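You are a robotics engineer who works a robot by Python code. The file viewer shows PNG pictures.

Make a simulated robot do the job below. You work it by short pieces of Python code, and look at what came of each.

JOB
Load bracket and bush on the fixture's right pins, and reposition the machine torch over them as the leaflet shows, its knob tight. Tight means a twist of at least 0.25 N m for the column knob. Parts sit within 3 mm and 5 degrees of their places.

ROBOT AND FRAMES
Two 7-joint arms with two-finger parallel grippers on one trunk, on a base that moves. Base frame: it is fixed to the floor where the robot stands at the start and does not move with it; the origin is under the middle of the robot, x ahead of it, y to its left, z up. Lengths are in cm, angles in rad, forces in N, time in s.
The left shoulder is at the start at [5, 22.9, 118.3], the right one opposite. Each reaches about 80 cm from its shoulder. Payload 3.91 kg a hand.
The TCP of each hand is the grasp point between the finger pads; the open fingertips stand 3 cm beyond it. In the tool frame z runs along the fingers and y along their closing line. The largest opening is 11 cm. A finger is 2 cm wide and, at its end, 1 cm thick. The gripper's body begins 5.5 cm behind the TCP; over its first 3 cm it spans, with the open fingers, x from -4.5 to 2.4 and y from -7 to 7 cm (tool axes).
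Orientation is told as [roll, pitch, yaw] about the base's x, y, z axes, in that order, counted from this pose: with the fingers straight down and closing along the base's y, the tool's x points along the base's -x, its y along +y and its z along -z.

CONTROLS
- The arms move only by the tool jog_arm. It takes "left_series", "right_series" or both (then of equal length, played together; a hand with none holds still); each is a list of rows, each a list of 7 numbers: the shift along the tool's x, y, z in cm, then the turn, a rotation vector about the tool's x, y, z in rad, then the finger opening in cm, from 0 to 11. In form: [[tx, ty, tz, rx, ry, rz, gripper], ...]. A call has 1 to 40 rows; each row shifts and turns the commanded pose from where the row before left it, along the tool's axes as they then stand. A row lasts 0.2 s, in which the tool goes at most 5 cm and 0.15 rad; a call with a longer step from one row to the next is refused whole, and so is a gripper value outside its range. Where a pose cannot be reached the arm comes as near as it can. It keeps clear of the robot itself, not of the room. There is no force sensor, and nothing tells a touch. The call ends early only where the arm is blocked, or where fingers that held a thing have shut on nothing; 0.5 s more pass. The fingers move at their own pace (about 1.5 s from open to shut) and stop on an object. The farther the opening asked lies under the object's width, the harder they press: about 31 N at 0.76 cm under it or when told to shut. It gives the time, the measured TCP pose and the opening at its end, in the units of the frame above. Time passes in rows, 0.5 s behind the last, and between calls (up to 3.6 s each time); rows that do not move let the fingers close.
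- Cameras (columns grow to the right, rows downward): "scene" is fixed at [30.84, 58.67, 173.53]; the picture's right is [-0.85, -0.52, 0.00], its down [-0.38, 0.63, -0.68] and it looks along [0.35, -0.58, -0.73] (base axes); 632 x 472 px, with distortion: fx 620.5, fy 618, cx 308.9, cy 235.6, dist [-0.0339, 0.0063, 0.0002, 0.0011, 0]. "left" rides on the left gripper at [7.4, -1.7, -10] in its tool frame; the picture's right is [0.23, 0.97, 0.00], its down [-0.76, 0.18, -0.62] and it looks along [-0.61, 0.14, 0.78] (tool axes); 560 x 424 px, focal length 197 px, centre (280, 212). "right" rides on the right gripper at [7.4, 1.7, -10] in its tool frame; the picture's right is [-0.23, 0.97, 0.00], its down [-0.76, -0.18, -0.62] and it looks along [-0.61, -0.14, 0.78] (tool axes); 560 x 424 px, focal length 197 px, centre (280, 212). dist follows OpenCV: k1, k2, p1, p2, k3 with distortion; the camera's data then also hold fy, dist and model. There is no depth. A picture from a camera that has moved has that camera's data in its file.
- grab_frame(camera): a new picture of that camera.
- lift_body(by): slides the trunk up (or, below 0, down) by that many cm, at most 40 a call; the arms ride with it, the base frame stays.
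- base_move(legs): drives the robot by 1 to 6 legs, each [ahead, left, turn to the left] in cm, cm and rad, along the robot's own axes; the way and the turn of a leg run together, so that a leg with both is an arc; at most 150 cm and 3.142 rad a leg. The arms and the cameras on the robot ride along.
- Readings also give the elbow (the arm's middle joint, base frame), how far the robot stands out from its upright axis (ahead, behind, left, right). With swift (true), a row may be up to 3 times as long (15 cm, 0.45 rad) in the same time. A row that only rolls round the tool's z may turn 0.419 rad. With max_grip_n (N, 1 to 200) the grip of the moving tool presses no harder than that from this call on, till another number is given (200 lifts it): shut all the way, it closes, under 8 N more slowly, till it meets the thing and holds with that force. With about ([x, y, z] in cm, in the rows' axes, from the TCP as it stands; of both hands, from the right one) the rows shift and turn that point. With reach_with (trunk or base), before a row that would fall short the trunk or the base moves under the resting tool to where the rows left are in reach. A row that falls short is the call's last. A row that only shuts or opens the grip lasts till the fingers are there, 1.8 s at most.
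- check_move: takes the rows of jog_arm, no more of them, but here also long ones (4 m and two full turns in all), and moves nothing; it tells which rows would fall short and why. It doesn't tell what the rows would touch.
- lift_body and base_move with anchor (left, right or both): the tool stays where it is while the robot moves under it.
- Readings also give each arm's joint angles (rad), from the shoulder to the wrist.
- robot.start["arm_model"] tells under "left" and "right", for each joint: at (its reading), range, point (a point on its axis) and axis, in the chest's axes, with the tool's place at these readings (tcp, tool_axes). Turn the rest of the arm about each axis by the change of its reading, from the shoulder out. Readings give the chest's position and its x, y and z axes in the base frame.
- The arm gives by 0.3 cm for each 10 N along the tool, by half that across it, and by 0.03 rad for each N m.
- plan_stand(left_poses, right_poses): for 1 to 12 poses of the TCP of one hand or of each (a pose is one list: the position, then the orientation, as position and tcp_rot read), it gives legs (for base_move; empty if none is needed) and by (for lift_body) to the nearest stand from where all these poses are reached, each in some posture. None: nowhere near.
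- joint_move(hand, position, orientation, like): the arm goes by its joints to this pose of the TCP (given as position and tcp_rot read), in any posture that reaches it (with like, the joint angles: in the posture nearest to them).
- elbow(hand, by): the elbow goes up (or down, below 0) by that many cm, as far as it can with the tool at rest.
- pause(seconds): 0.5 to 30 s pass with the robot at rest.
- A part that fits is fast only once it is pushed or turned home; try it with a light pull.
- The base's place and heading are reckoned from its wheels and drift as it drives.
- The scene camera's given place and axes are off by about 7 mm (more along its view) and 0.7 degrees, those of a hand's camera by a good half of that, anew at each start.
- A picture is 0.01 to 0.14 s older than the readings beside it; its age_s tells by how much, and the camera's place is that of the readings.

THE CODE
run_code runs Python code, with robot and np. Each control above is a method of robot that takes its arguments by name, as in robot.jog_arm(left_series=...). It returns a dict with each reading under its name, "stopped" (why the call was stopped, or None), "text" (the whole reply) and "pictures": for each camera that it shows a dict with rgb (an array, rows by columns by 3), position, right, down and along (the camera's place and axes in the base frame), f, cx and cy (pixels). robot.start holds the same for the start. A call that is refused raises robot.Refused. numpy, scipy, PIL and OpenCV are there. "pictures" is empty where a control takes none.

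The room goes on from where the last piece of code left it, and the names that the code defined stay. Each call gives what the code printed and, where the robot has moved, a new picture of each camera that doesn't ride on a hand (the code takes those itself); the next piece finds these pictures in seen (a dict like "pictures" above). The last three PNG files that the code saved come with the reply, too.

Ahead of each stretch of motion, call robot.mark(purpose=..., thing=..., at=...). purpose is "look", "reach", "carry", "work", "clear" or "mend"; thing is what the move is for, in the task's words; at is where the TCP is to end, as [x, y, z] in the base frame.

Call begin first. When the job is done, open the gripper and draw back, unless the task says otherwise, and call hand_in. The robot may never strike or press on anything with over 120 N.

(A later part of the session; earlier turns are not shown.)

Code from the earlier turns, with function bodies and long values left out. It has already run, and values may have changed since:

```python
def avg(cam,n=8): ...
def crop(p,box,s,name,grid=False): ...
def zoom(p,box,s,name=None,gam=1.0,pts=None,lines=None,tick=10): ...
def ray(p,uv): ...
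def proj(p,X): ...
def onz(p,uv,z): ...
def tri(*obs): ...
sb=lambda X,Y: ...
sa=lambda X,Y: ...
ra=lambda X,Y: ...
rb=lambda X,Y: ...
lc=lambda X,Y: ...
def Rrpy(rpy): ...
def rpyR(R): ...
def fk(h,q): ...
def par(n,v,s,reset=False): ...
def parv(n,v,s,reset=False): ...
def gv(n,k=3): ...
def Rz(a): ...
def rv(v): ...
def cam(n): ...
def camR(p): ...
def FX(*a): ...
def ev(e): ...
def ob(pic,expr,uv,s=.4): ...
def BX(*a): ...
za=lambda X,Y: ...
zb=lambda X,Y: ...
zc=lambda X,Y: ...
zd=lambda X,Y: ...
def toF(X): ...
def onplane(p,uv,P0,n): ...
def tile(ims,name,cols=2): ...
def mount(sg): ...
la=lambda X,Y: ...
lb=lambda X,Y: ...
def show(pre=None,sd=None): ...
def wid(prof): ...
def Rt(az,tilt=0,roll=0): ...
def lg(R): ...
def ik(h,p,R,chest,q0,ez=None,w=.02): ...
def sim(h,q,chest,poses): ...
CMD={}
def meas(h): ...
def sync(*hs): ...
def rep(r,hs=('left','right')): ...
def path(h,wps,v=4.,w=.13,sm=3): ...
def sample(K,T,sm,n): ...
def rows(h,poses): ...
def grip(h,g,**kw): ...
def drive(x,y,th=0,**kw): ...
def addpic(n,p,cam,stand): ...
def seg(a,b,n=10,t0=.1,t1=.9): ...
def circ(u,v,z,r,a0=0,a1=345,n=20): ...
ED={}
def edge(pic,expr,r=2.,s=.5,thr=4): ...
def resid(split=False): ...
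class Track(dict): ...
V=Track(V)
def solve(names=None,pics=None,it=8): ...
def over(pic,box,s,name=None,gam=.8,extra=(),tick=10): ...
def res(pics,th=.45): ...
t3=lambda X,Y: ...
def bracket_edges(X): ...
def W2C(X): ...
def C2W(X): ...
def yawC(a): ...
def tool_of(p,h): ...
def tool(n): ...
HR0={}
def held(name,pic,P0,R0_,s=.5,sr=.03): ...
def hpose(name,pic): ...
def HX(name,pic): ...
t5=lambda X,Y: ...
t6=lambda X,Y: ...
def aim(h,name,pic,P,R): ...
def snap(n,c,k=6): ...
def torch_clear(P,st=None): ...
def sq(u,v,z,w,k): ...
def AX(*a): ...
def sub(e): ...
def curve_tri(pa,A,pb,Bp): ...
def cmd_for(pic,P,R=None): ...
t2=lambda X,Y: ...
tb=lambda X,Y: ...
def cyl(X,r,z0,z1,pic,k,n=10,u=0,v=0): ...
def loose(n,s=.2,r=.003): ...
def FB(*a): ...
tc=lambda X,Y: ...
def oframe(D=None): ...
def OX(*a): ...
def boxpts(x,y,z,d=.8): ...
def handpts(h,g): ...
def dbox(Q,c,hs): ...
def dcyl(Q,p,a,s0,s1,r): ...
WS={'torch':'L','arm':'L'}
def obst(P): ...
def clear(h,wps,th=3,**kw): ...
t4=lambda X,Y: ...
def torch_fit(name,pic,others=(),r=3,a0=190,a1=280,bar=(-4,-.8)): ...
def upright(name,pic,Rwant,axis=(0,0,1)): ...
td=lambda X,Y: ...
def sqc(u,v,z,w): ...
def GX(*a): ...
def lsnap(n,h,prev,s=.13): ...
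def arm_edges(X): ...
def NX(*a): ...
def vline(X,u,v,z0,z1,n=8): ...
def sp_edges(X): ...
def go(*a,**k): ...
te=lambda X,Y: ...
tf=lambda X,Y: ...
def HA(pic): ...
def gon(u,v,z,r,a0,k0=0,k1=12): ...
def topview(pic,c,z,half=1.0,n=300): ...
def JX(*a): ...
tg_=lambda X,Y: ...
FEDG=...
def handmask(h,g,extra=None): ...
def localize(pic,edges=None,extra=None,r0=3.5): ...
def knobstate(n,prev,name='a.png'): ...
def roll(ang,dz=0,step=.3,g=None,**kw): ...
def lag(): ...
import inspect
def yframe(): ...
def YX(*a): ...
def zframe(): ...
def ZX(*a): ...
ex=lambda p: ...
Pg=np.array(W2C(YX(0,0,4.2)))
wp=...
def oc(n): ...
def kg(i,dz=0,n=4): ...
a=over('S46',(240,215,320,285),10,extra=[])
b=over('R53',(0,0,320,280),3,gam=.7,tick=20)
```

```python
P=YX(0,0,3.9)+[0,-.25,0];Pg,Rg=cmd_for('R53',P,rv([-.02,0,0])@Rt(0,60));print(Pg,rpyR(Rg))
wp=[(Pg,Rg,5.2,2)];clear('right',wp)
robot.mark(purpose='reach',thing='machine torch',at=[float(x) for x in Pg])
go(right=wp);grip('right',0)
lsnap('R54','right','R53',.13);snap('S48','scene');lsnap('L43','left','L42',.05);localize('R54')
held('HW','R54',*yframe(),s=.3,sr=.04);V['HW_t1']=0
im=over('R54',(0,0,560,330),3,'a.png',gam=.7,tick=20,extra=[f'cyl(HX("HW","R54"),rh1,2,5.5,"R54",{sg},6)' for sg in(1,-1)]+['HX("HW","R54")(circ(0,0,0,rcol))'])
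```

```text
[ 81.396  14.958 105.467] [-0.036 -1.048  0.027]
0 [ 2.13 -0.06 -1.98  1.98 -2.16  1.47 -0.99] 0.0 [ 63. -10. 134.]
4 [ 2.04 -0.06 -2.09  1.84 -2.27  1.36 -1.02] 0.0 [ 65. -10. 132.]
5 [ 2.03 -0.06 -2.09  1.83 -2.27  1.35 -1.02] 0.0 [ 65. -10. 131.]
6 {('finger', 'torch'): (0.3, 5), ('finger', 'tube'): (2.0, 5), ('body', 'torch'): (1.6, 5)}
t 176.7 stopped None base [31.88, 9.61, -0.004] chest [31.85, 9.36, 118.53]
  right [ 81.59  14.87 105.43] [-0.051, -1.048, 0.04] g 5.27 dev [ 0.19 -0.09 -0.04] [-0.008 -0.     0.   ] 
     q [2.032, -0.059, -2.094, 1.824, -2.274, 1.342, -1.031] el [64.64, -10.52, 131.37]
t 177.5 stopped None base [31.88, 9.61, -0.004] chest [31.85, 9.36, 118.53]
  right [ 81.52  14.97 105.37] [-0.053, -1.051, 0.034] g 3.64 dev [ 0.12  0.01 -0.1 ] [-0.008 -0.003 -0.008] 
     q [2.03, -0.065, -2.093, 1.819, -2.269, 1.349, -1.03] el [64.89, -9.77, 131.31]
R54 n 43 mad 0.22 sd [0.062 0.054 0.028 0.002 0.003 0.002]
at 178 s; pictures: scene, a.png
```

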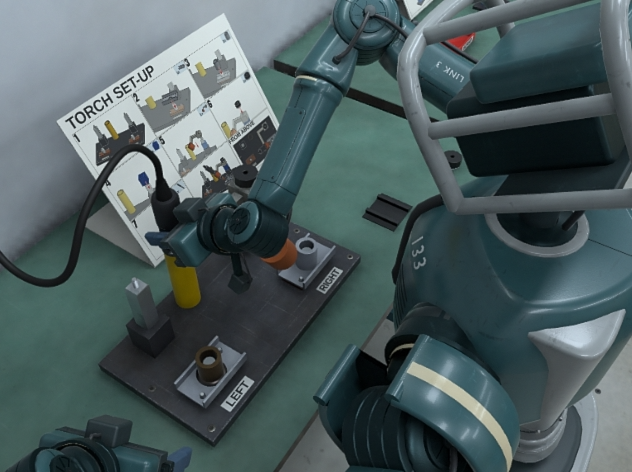

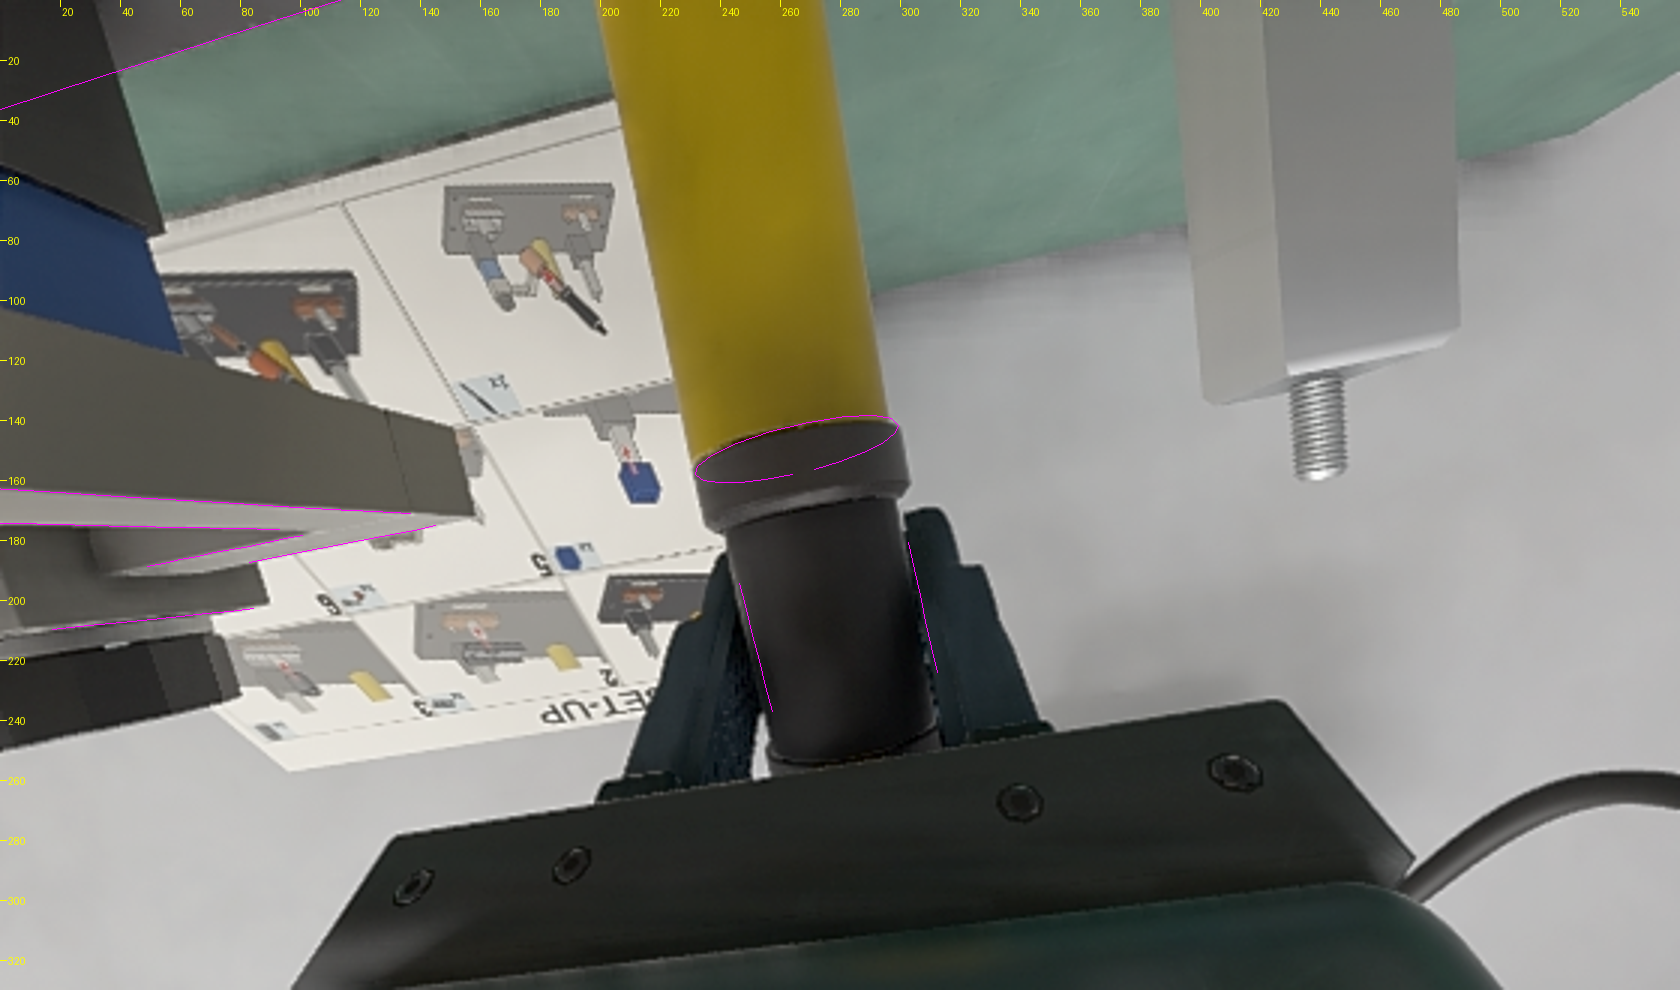

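```python
t,R=tool('R54');held('HW','R54',yframe()[0],rv([-.03,-.02,0]),s=.3,sr=.03);par('HW_t1',0,.05,True) if 'reset' in inspect.getsource(par) else None
H='HX("HW","R54")'
for r in(3.5,2,1.5):
    for sg in(1,-1):
        edge('R54',f'cyl({H},rh1,1.7,2.1,"R54",{sg},3)',r);edge('R54',f'cyl({H},rcol,.3,1.1,"R54",{sg},4)',r);edge('R54',f'cyl(FX,yo,5,12.5,"R54",{sg},8,yu,yv)',r)
    edge('S48',f'cyl({H},rh2,6.5,10.3,"S48",-1,8)',r);edge('S48',f'cyl({H},rh2,9.5,10.5,"S48",1,3)',r)
    edge('R54',H+'(circ(0,0,.05,rcol,120,230,10))',r);edge('R54',H+'(circ(0,0,lcol,rh1,120,230,10))',r);edge('R54',H+'(circ(0,0,lh1,rh2,120,230,10))',r,thr=2)
    sd=solve(['HW','R54_'],['R54','S48'])
print(gv('HW_t'),gv('HW_r'),np.round(list(sd.values()),3));o,Ro=hpose('HW','R54');print(toF(o)-[V['yu'],V['yv'],V['yh']],Ro[:,2])
zt,zR=zframe();ax=zR[:,2];print(zt,ax,oframe(0)[1][:,2])
Rw=upright('HW','R54',zR@Rt(50,60),ax);Ru=upright('HW','R54',R)
y0_=FX(V['yu'],V['yv'],V['yh'])
wp=[(*aim('right','HW','R54',y0_+[0,0,4],Ru),0,2),(*aim('right','HW','R54',y0_+[0,0,16.5],Ru),0,3),(*aim('right','HW','R54',zt+16.5*ax,Rw),0,3),(*aim('right','HW','R54',zt+13.3*ax,Rw),0,1.5)]
for w_ in wp: print(w_[0],rpyR(w_[1]))
WS['torch']=None
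clear('right',wp+[(*aim('right','HW','R54',zt,Rw),0,2)]);go(right=wp+[(*aim('right','HW','R54',zt,Rw),0,2)],check=True)
x=path('right',wp);n=int(np.ceil(x[1][-1]))+2
for p,R_,g in sample(*x,n):
    tip=np.array(C2W(p))+R_@(gv('HW_t')+HR0['HW']@rv(gv('HW_r'))@[0,0,-12.3]);print(tip.round(1),min((round(float(d.min()),1),k) for k,d in obst(tip[None]).items()))
im=over('R54',(180,100,360,280),5,'a.png',gam=.6)
```

```text
[3.474 0.018 1.773] [-0.01  -0.015 -0.009] [0.038 0.027 0.018 0.002 0.002 0.001 0.027 0.012 0.029 0.005 0.009 0.03 ]
[-0.21   0.14   0.096] [-0.034  0.043  0.999]
[ 68.374   8.097 102.48 ] [0.003 0.513 0.858] [-0.     0.531  0.848]
[ 81.731  14.644 109.362] [ 0.047 -1.014 -0.046]
[ 81.731  14.644 121.862] [ 0.047 -1.014 -0.046]
[ 68.656  18.601 120.057] [-0.38  -0.56   1.122]
[ 68.641  16.958 117.311] [-0.38  -0.56   1.122]
0 [ 2.04 -0.05 -2.08  1.83 -2.26  1.34 -1.03] 0.0 [ 65. -10. 132.]
4 [ 2.19  0.06 -1.93  1.81 -2.07  1.32 -1.22] 0.0 [ 63. -13. 136.]
8 [ 2.29  0.13 -1.8   1.83 -1.88  1.28 -1.56] 0.0 [ 60. -16. 139.]
12 [ 2.3   0.17 -1.69  1.92 -1.67  1.22 -2.03] 0.0 [ 60. -17. 139.]
16 [ 2.26  0.2  -1.66  2.02 -1.61  1.19 -2.23] 0.0 [ 61. -18. 138.]
20 [ 2.17  0.29 -1.79  2.21 -1.82  1.13 -2.1 ] 0.0 [ 62. -21. 135.]
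24 [ 2.08  0.35 -1.91  2.31 -2.03  1.11 -2.01] 0.0 [ 63. -23. 133.]
25 {('finger', 'tube'): (2.2, 0), ('finger', 'arm'): (1.6, 24)}
NOT MOVED 25 every row is in reach
[81.5 14.7 89.8] (0.0, 'tube')
[81.4 14.9 91.3] (0.0, 'tube')
[81.4 15.  93.5] (0.0, 'tube')
[81.3 15.1 96.3] (0.0, 'tube')
[81.3 15.1 99.3] (0.0, 'tube')
[ 81.3  15.1 102.3] (0.8, 'tube')
[ 80.9  14.9 104.6] (3.1, 'tube')
[ 79.4  14.5 105.5] (4.0, 'tube')
[ 77.4  13.9 105.4] (4.5, 'tube')
[ 75.5  13.2 105.3] (5.7, 'tube')
[ 73.7  12.6 105.4] (5.9, 'arm')
[ 72.1  11.9 105.5] (4.9, 'arm')
[ 70.6  11.3 105.7] (4.5, 'arm')
[ 69.2  10.8 105.9] (4.4, 'arm')
[ 68.4  10.2 105.7] (3.8, 'arm')
[ 68.1   9.5 104.8] (2.7, 'arm')
[ 68.1   8.9 103.8] (1.6, 'arm')
[ 68.1   8.7 103.5] (1.2, 'arm')
at 178 s; pictures: scene, a.png
```

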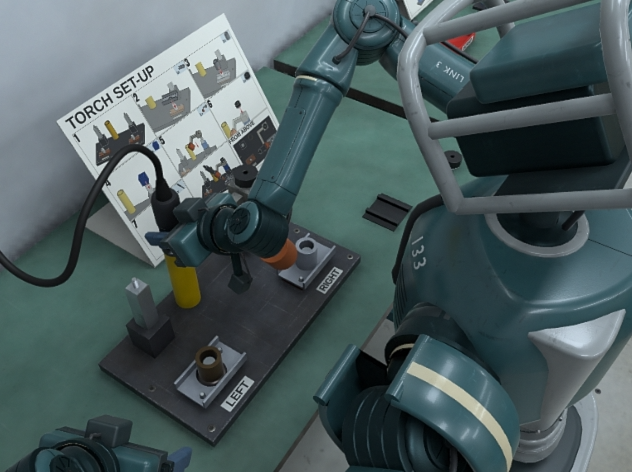

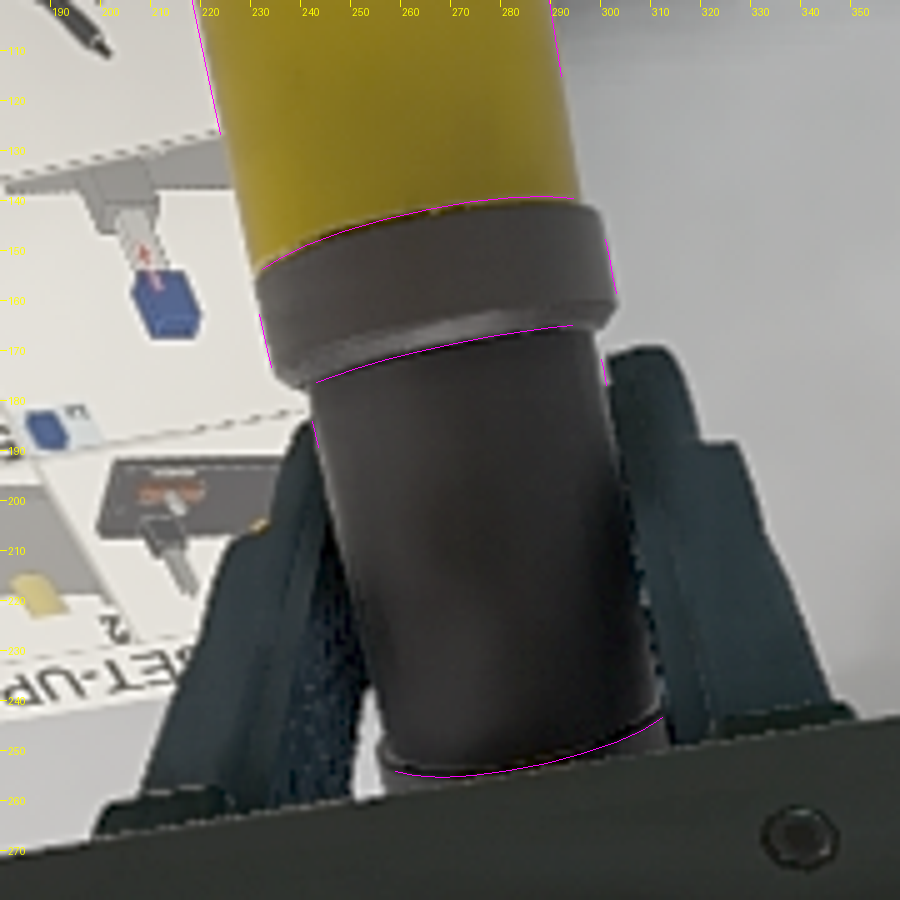

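```python
robot.mark(purpose='carry',thing='machine torch',at=[float(x) for x in aim('right','HW','R54',zt,Rw)[0]])
go(right=wp)
lsnap('R55','right','R54',.2);snap('S49','scene');lsnap('L44','left','L42',.05);localize('R55');localize('L44')
H='HX("HW","R55")'
tx=lambda p:[f'cyl({H},rbar,-8,-.5,"{p}",{sg},6)' for sg in(1,-1)]+[f'cyl({H},rh2,6,11,"{p}",{sg},6)' for sg in(1,-1)]+[H+'(circ(0,0,0,rcol))',H+'(circ(0,0,-ltip,.8))','ZX(circ(0,0,0,ro))','ZX(circ(0,0,-lo,ro))']
a=over('R55',(0,0,560,300),3,'a.png',gam=.7,tick=20,extra=tx('R55'));b=over('S49',(150,130,350,300),6,'b.png',extra=tx('S49'))
```

```text
t 182.2 stopped None base [31.88, 9.61, -0.004] chest [31.89, 9.37, 118.5]
  right [ 68.61  17.03 117.25] [-0.383, -0.559, 1.113] g 3.64 dev [-0.03  0.07 -0.06] [-0.002 -0.002 -0.01 ] 
     q [2.264, 0.197, -1.674, 2.021, -1.609, 1.183, -2.224] el [60.38, -17.78, 137.93]
R55 n 21 mad 0.08 sd [0.137 0.074 0.105 0.002 0.003 0.003]
L44 n 118 mad 0.24 sd [0.044 0.047 0.046 0.001 0.001 0.002]
at 182 s; pictures: scene, a.png, b.png
```

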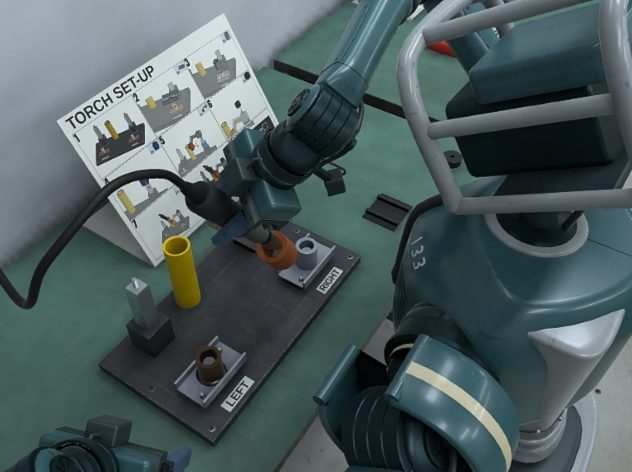

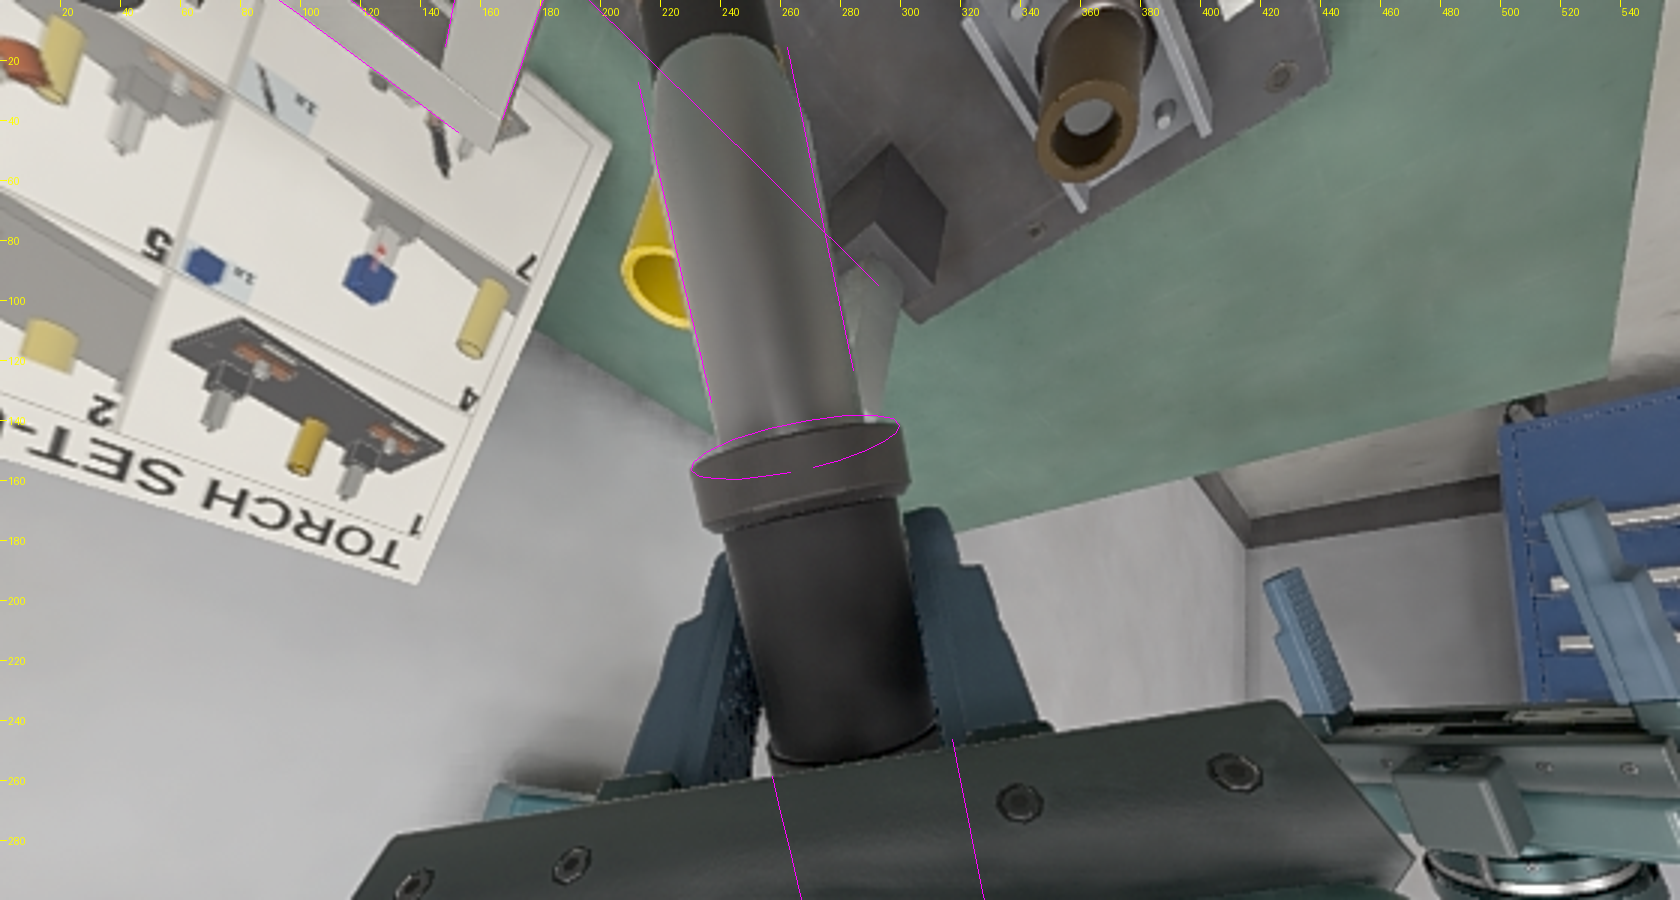

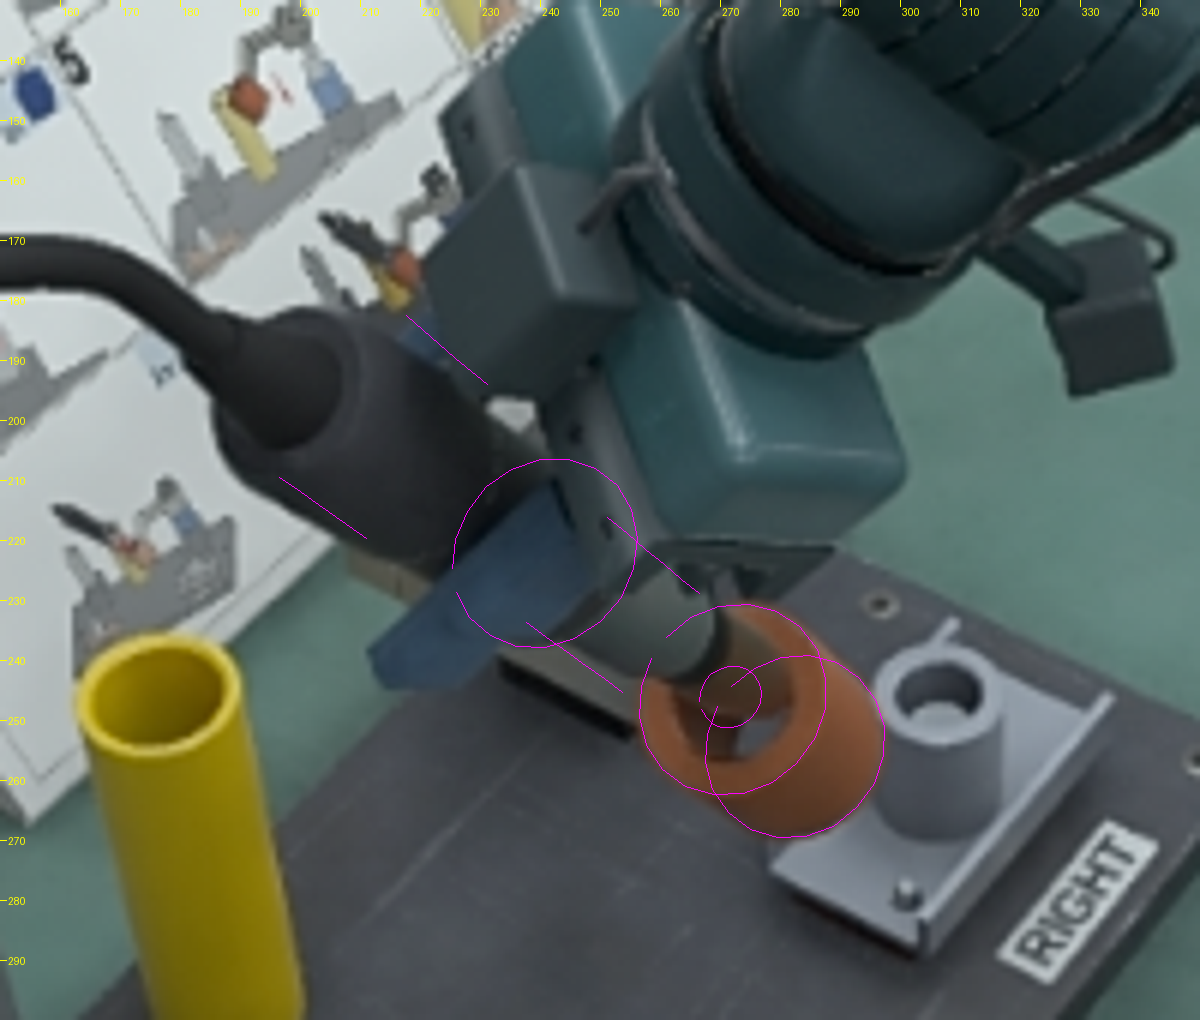

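```python
o,Ro=hpose('HW','R55');t,R=tool('R55')
for a_ in(-.05,.05):
    D_=rv(R[:,1]*a_);print(a_,proj(cam('S49'),np.array([t+D_@(o-t+Ro[:,2]*11)])))
a_=.05 if proj(cam('S49'),np.array([t+rv(R[:,1]*.05)@(o-t+Ro[:,2]*11)]))[0,0]<proj(cam('S49'),np.array([o+Ro[:,2]*11]))[0,0] else -.05
D_=rv(R[:,1]*a_);held('HY','R55',t+D_@(o-t),D_@Ro,s=.15,sr=.04)
H='HX("HY","R55")'
for r in(3,2,1.5):
    for sg in(1,-1):
        for e in[f'cyl({H},rh1,1.7,2.1,"R55",{sg},3)',f'cyl({H},rcol,.3,1.1,"R55",{sg},4)',f'cyl({H},rbar,-5.5,-.6,"R55",{sg},10)']: edge('R55',e,r)
        edge('S49',f'cyl({H},rnoz,-11,-9.5,"S49",{sg},3)',r)
    edge('S49',f'cyl({H},rh2,6.5,10.5,"S49",-1,8)',r);edge('S49',f'cyl({H},rh2,8,10.5,"S49",1,5)',r);edge('S49',f'cyl({H},rbar,-5.8,-2.5,"S49",-1,5)',r)
    edge('S49',H+'(circ(0,0,lh2-.15,rh2,-100,10,10))',r)
    edge('R55',H+'(circ(0,0,.05,rcol,120,230,10))',r);edge('R55',H+'(circ(0,0,lcol,rh1,120,230,10))',r);edge('R55',H+'(circ(0,0,lh1,rh2,120,230,10))',r,thr=2)
    for e in['FX(seg([u0+.5,v1,0],[u1-.5,v1,0],14))','FX(circ(yu,yv,yh,yo,230,350,8))']: edge('R55',e,r)
    for k in[k for k in ED if k[0]=='R55' and k[1]==FEDG[1]]: ED.pop(k)
    sd=solve(['HY','R55_'],['R55','S49'])
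print(gv('HY_t'),gv('HY_r'),gv('R55_t'),gv('R55_r'),np.round(list(sd.values()),3));res(['R55','S49'])
o,Ro=hpose('HY','R55');print('collar',zR.T@(o-zt),'tip',zR.T@(o-12.3*Ro[:,2]-zt),'axis',zR.T@Ro[:,2])
tx=lambda p:[f'cyl({H},rbar,-6,-.5,"{p}",{sg},6)' for sg in(1,-1)]+[f'cyl({H},rnoz,-12.3,-8,"{p}",{sg},6)' for sg in(1,-1)]+[H+'(circ(0,0,-ltip,.8))','ZX(circ(0,0,0,ro))','ZX(circ(0,0,-lo,ro))']
a=over('R55',(80,0,460,280),4,'a.png',gam=.7,tick=20);b=over('S49',(170,160,320,280),8,'b.png',extra=tx('S49'));c_=over('L44',(180,180,300,260),8,'c.png',extra=tx('L44'))
```

```text
-0.05 [[207.513 192.943]]
0.05 [[201.908 195.427]]
[3.583 0.038 1.61 ] [ 0.012  0.018 -0.004] [ 0.043  0.039 -0.292] [-0.002 -0.003  0.   ] [0.06  0.054 0.068 0.002 0.002 0.001 0.013 0.006 0.017 0.002 0.003 0.039]
R55 JX(seg([-9,barv+barw,barz],[0,barv+barw,barz])) 4 0.45 0.26
R55 JX(seg([-9,barv-barw,barz],[-1,barv-barw,barz])) 2 0.87 0.08
R55 cyl(HX("HY","R55"),rh1,1.7,2.1,"R55",1,3) 3 -0.12 0.74
R55 cyl(HX("HY","R55"),rbar,-5.5,-.6,"R55",1,10) 10 -0.59 0.14
S49 cyl(HX("HY","R55"),rnoz,-11,-9.5,"S49",1,3) 3 0.5 0.05
R55 cyl(HX("HY","R55"),rh1,1.7,2.1,"R55",-1,3) 3 0.27 0.65
R55 cyl(HX("HY","R55"),rbar,-5.5,-.6,"R55",-1,10) 10 0.44 0.29
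R55 HX("HY","R55")(circ(0,0,lcol,rh1,120,230,10)) 10 -0.21 0.68
collar [-0.245 -0.056 13.197] tip [-0.992 -0.487  0.928] axis [0.061 0.035 0.998]
at 182 s; pictures: a.png, b.png, c.png
```

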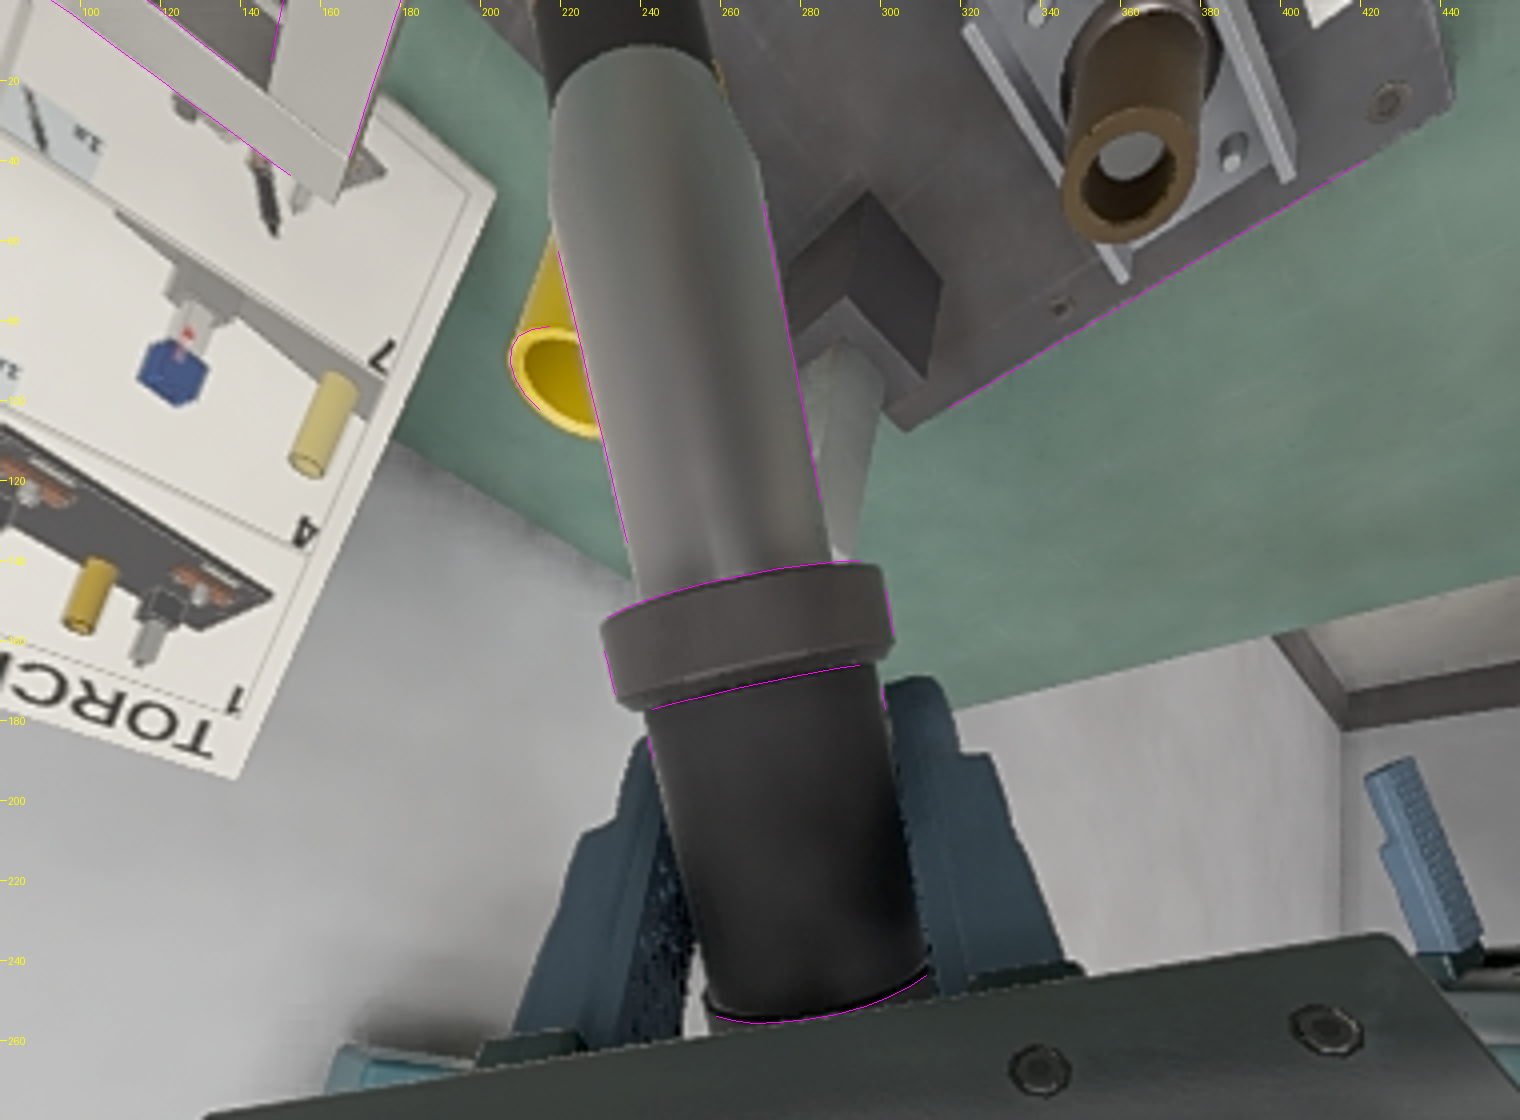

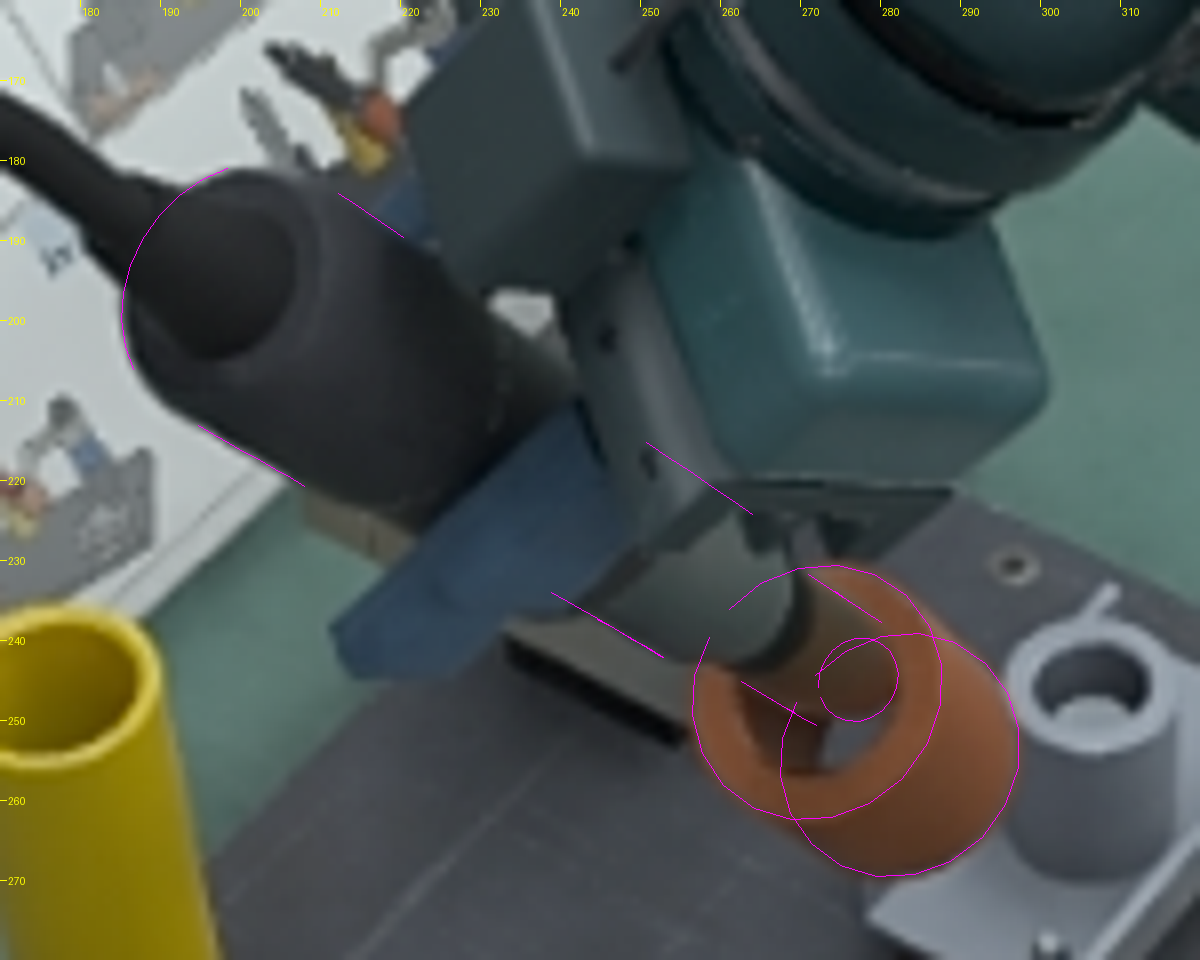

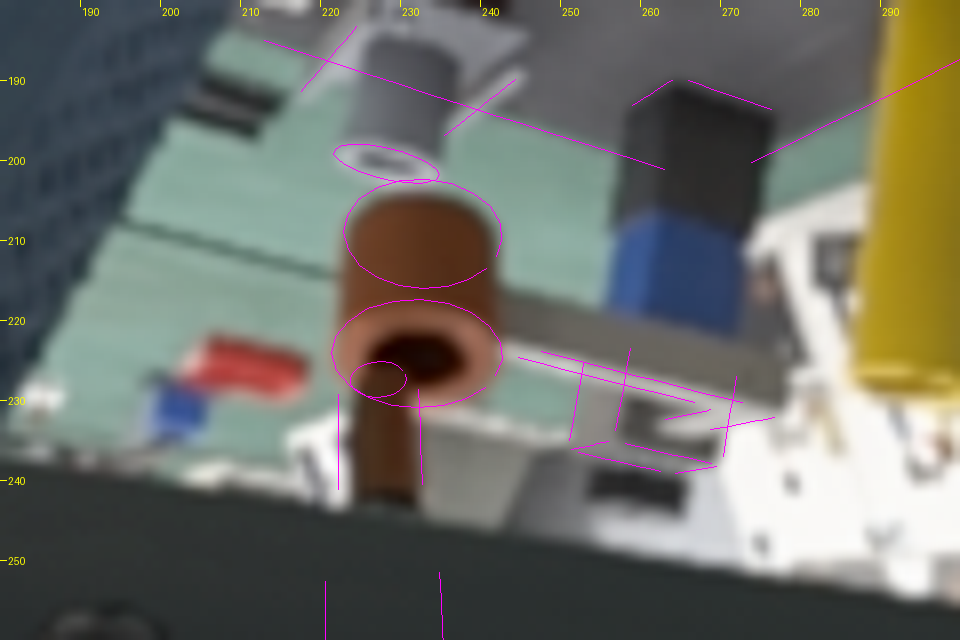

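```python
par('rn2',1.0,.1)
for k in[k for k in ED if k[0]=='S49' and 'rnoz' in k[1]]: ED.pop(k)
for r in(2.5,1.5):
    for sg in(1,-1):
        edge('S49',f'cyl({H},rn2,-11,-9.5,"S49",{sg},3)',r);edge('L44',f'cyl({H},rn2,-11,-8.5,"L44",{sg},5)',r);edge('L44',f'cyl(ZX,ro,-4.5,-.5,"L44",{sg},6)',r)
    edge('L44','ZX(circ(0,0,-lo,ro,20,160,8))',r);edge('L42','ZX(circ(0,0,-lo,ro,20,160,8))',r);edge('L42','ZX(circ(0,0,0,ro,30,150,8))',r)
    sd=solve(['HY','R55_','L44_','rn2','Z','R53_','L42_','rbar'],['R55','S49','L44','S46','R53','L42'])
zt,zR=zframe();ax=zR[:,2];o,Ro=hpose('HY','R55');print(zt,ax,V['rn2'],V['rbar']);print('collar',zR.T@(o-zt),'tip',zR.T@(o-12.3*Ro[:,2]-zt),'axis',zR.T@Ro[:,2])
Rw=rv(np.cross(Ro[:,2],ax))@Ro
wp=[(*aim('right','HY','R55',zt+12.7*ax,Rw),0,.3),(*aim('right','HY','R55',zt+7.2*ax,Rw),0,1.3)]
x=path('right',wp);n=int(np.ceil(x[1][-1]))+2;t,R=tool('R55');c,Rc=CMD['right']
for p,R_,g in sample(*x,n):
    Rr=R_@Rc.T@R;tip=t+(p-c)+Rr@(gv('HY_t')+HR0['HY']@rv(gv('HY_r'))@[0,0,-12.3]);print(zR.T@(tip-zt))
tipoff=zR.T@(o-12.3*Ro[:,2]-zt)
assert abs(tipoff[0]+.9)<.25 and abs(tipoff[1]+.5)<.3
go(right=wp)
lsnap('R56','right','R55',.15);snap('S50','scene');lsnap('L45','left','L44',.05);localize('L45')
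H='HX("HY","R56")'
tx=lambda p:[f'cyl({H},rbar,-6,-.5,"{p}",{sg},6)' for sg in(1,-1)]+[f'cyl({H},rh2,6,11,"{p}",{sg},6)' for sg in(1,-1)]+['ZX(circ(0,0,0,ro))','ZX(circ(0,0,-.25,ri))']
a=over('R56',(80,0,460,280),4,'a.png',gam=.7,tick=20,extra=tx('R56')+FEDG[-4:]+['FX(seg([u0+.5,v1,0],[u1-.5,v1,0],14))']);b=over('S50',(190,160,340,280),8,'b.png',extra=tx('S50'));c_=over('L45',(180,180,300,260),8,'c.png',extra=tx('L45'))
```

```text
[ 68.338   8.15  102.558] [0.008 0.516 0.856] 1.0511030262078909 1.498843449646762
collar [-0.285 -0.106 13.158] tip [-0.932 -0.487  0.881] axis [0.053 0.031 0.998]
[-0.766 -0.401  0.791]
[-0.375 -0.198  0.498]
[-0.062 -0.034 -0.248]
[-0.003 -0.003 -1.389]
[-0.005 -0.003 -2.626]
[-0.007 -0.003 -3.863]
[-0.008 -0.003 -4.756]
[-0.009 -0.003 -5.1  ]
t 184.2 stopped None base [31.88, 9.61, -0.004] chest [31.89, 9.36, 118.52]
  right [ 68.67  14.02 112.34] [-0.413, -0.605, 1.157] g 3.64 dev [0.01 0.14 0.1 ] [ 0.     0.002 -0.01 ] 
     q [2.21, 0.283, -1.789, 2.206, -1.843, 1.103, -2.084] el [61.08, -20.05, 136.0]
L45 n 114 mad 0.23 sd [0.044 0.047 0.046 0.001 0.001 0.002]
at 184 s; pictures: scene, a.png, b.png, c.png
```

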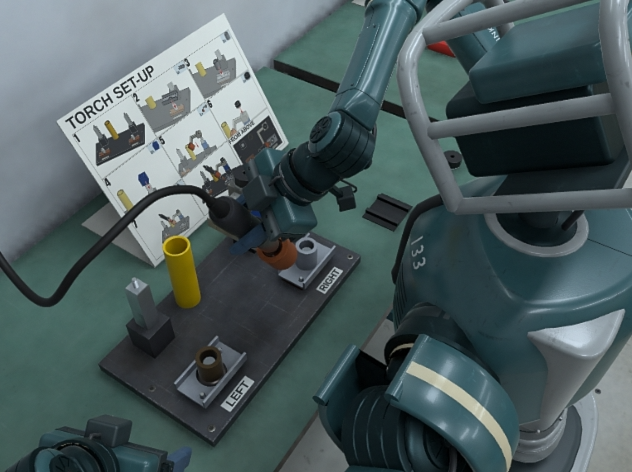

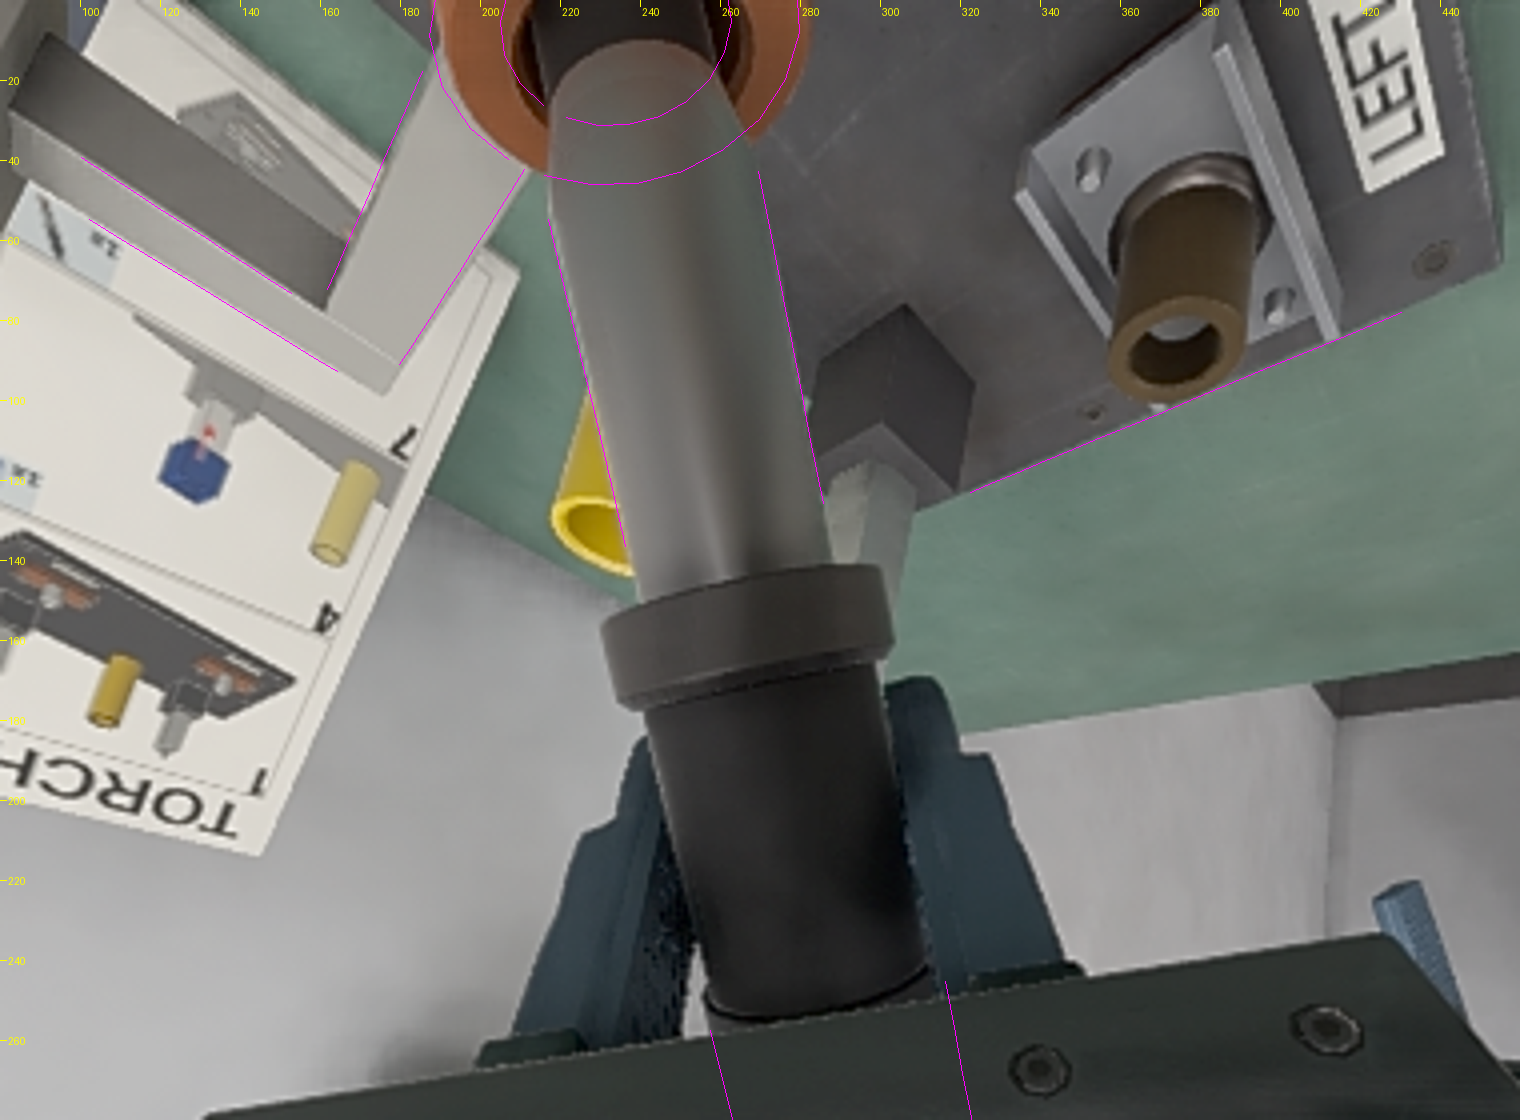

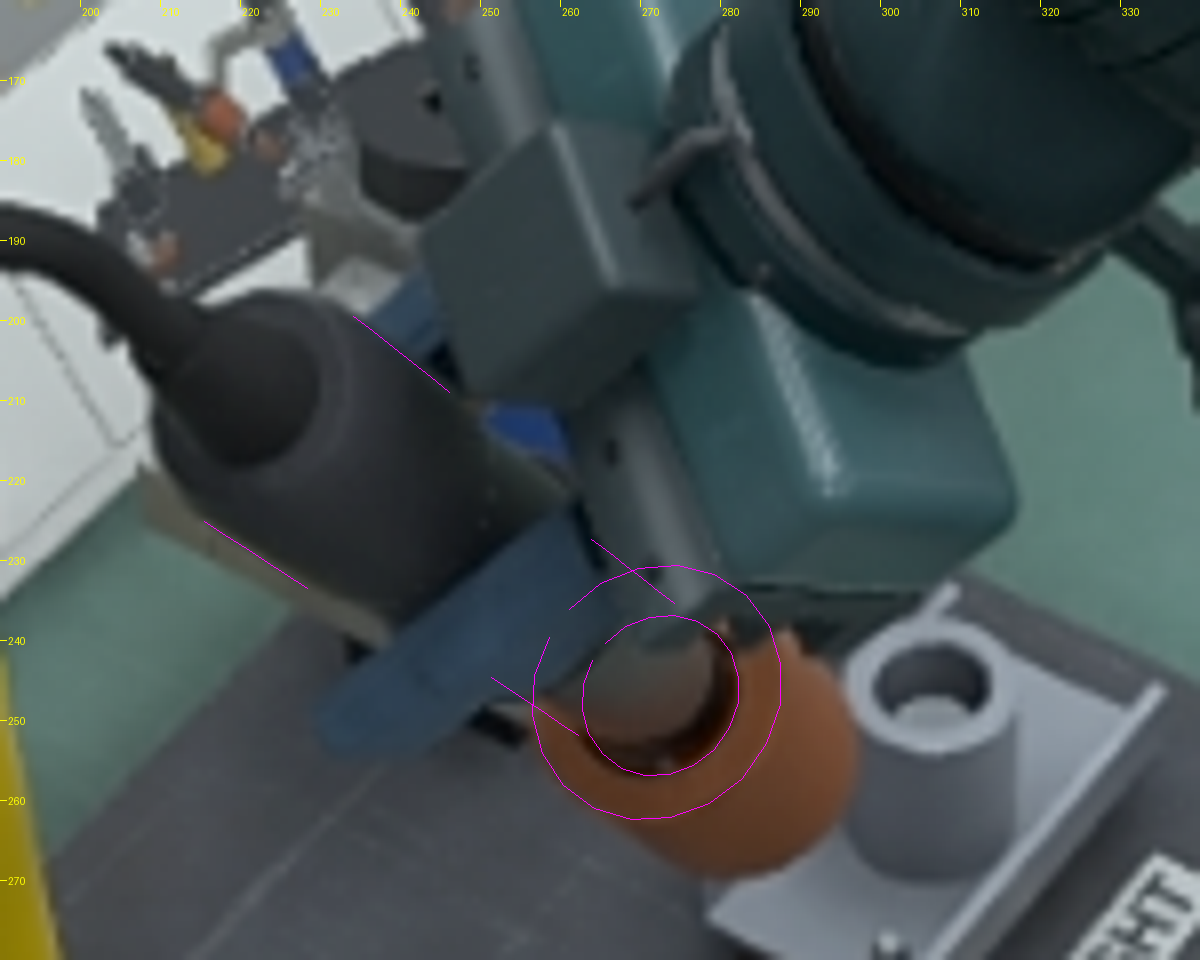

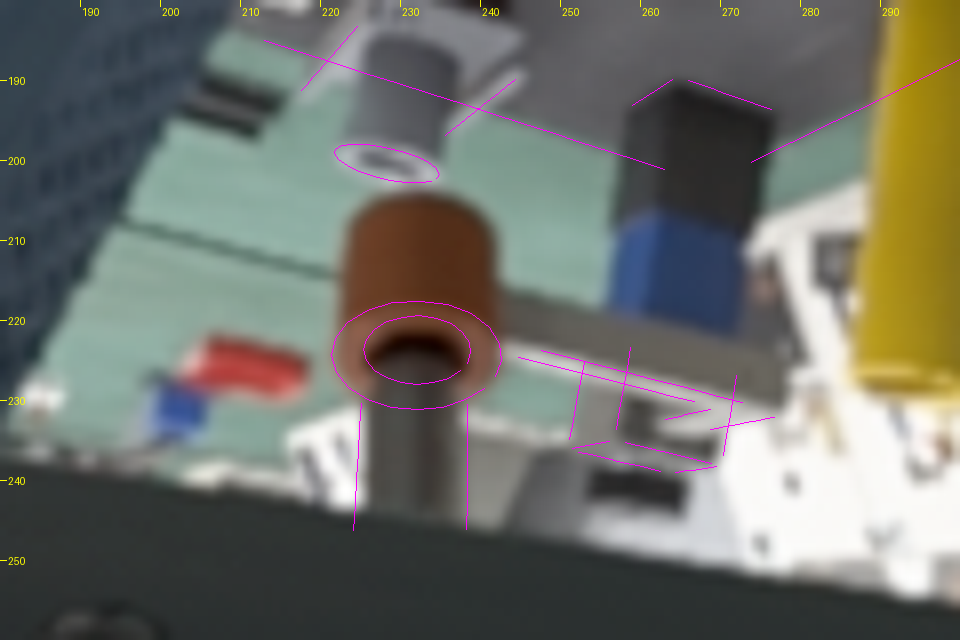

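```python
def tfit(rp,sp,lp,nm,bar,free=()):
    H=f'HX("{nm}","{rp}")'
    for r in(3.5,2,1.5):
        for sg in(1,-1):
            for e in[f'cyl({H},rcol,.3,1.1,"{rp}",{sg},4)']+([f'cyl({H},rbar,{bar},-.6,"{rp}",{sg},10)'] if bar else []): edge(rp,e,min(r,2))
        edge(sp,f'cyl({H},rh2,6.5,10.5,"{sp}",-1,8)',min(r,2));edge(sp,f'cyl({H},rh2,9,10.7,"{sp}",1,4)',min(r,2));edge(sp,H+'(circ(0,0,lh2-.15,rh2,-120,30,12))',min(r,2))
        edge(rp,H+'(circ(0,0,.05,rcol,120,230,10))',r);edge(rp,H+'(circ(0,0,lcol,rh1,120,230,10))',min(r,2));edge(rp,H+'(circ(0,0,lh1,rh2,120,230,10))',r,thr=2)
        for e in['FX(seg([u0+.5,v1,0],[u1-.5,v1,0],14))']+FEDG[-4:]+['ZX(circ(0,0,0,ro,-60,10,8))','ZX(circ(0,0,0,ro,95,160,8))']: edge(rp,e,r)
        if bar and bar<-4:
            for e in['ZX(circ(0,0,-.25,ri,-70,-10,6))','ZX(circ(0,0,-.25,ri,110,170,6))']: edge(rp,e,r)
        sd=solve([nm,rp+'_',*free],[rp,sp]+(['S46','R53','L42','L44','R55','S49'] if free else []))
    zt,zR=zframe();o,Ro=hpose(nm,rp);print('in hand',gv(nm+'_t'),gv(nm+'_r'),'collar',zR.T@(o-zt),'axis',zR.T@Ro[:,2]);res([rp,sp])
tfit('R56','S50','L45','HY',-5.5,('Z','R53_','R55_','ri'))
zt,zR=zframe();ax=zR[:,2];o,Ro=hpose('HY','R56');print(zt,ax,V['ri'],'at mouth',zR.T@(o-7.2*Ro[:,2]-zt))
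Rw=rv(np.cross(Ro[:,2],ax))@Ro
print(aim('right','HY','R56',zt+(zR.T@(o-zt))[2]*ax,Rw)[0]-CMD['right'][0])
a=over('R56',(140,0,340,180),7,'a.png',gam=.7,tick=20)
```

```text
in hand [ 3.581 -0.033  1.652] [ 0.01   0.014 -0.015] collar [ 0.222 -0.092  7.183] axis [ 0.007 -0.001  1.   ]
S50 HX("HY","R56")(circ(0,0,lh2-.15,rh2,-120,30,12)) 9 0.52 0.29
R56 HX("HY","R56")(circ(0,0,lcol,rh1,120,230,10)) 10 -0.27 0.53
R56 JX(seg([-9,barv-barw,barz],[-1,barv-barw,barz])) 10 0.08 0.6
R56 ZX(circ(0,0,0,ro,95,160,8)) 4 -0.03 0.47
[ 68.296   8.186 102.561] [0.002 0.518 0.856] 1.5771428186797598 at mouth [ 0.171 -0.085 -0.017]
[-0.247  0.088 -0.051]
at 184 s; pictures: a.png
```

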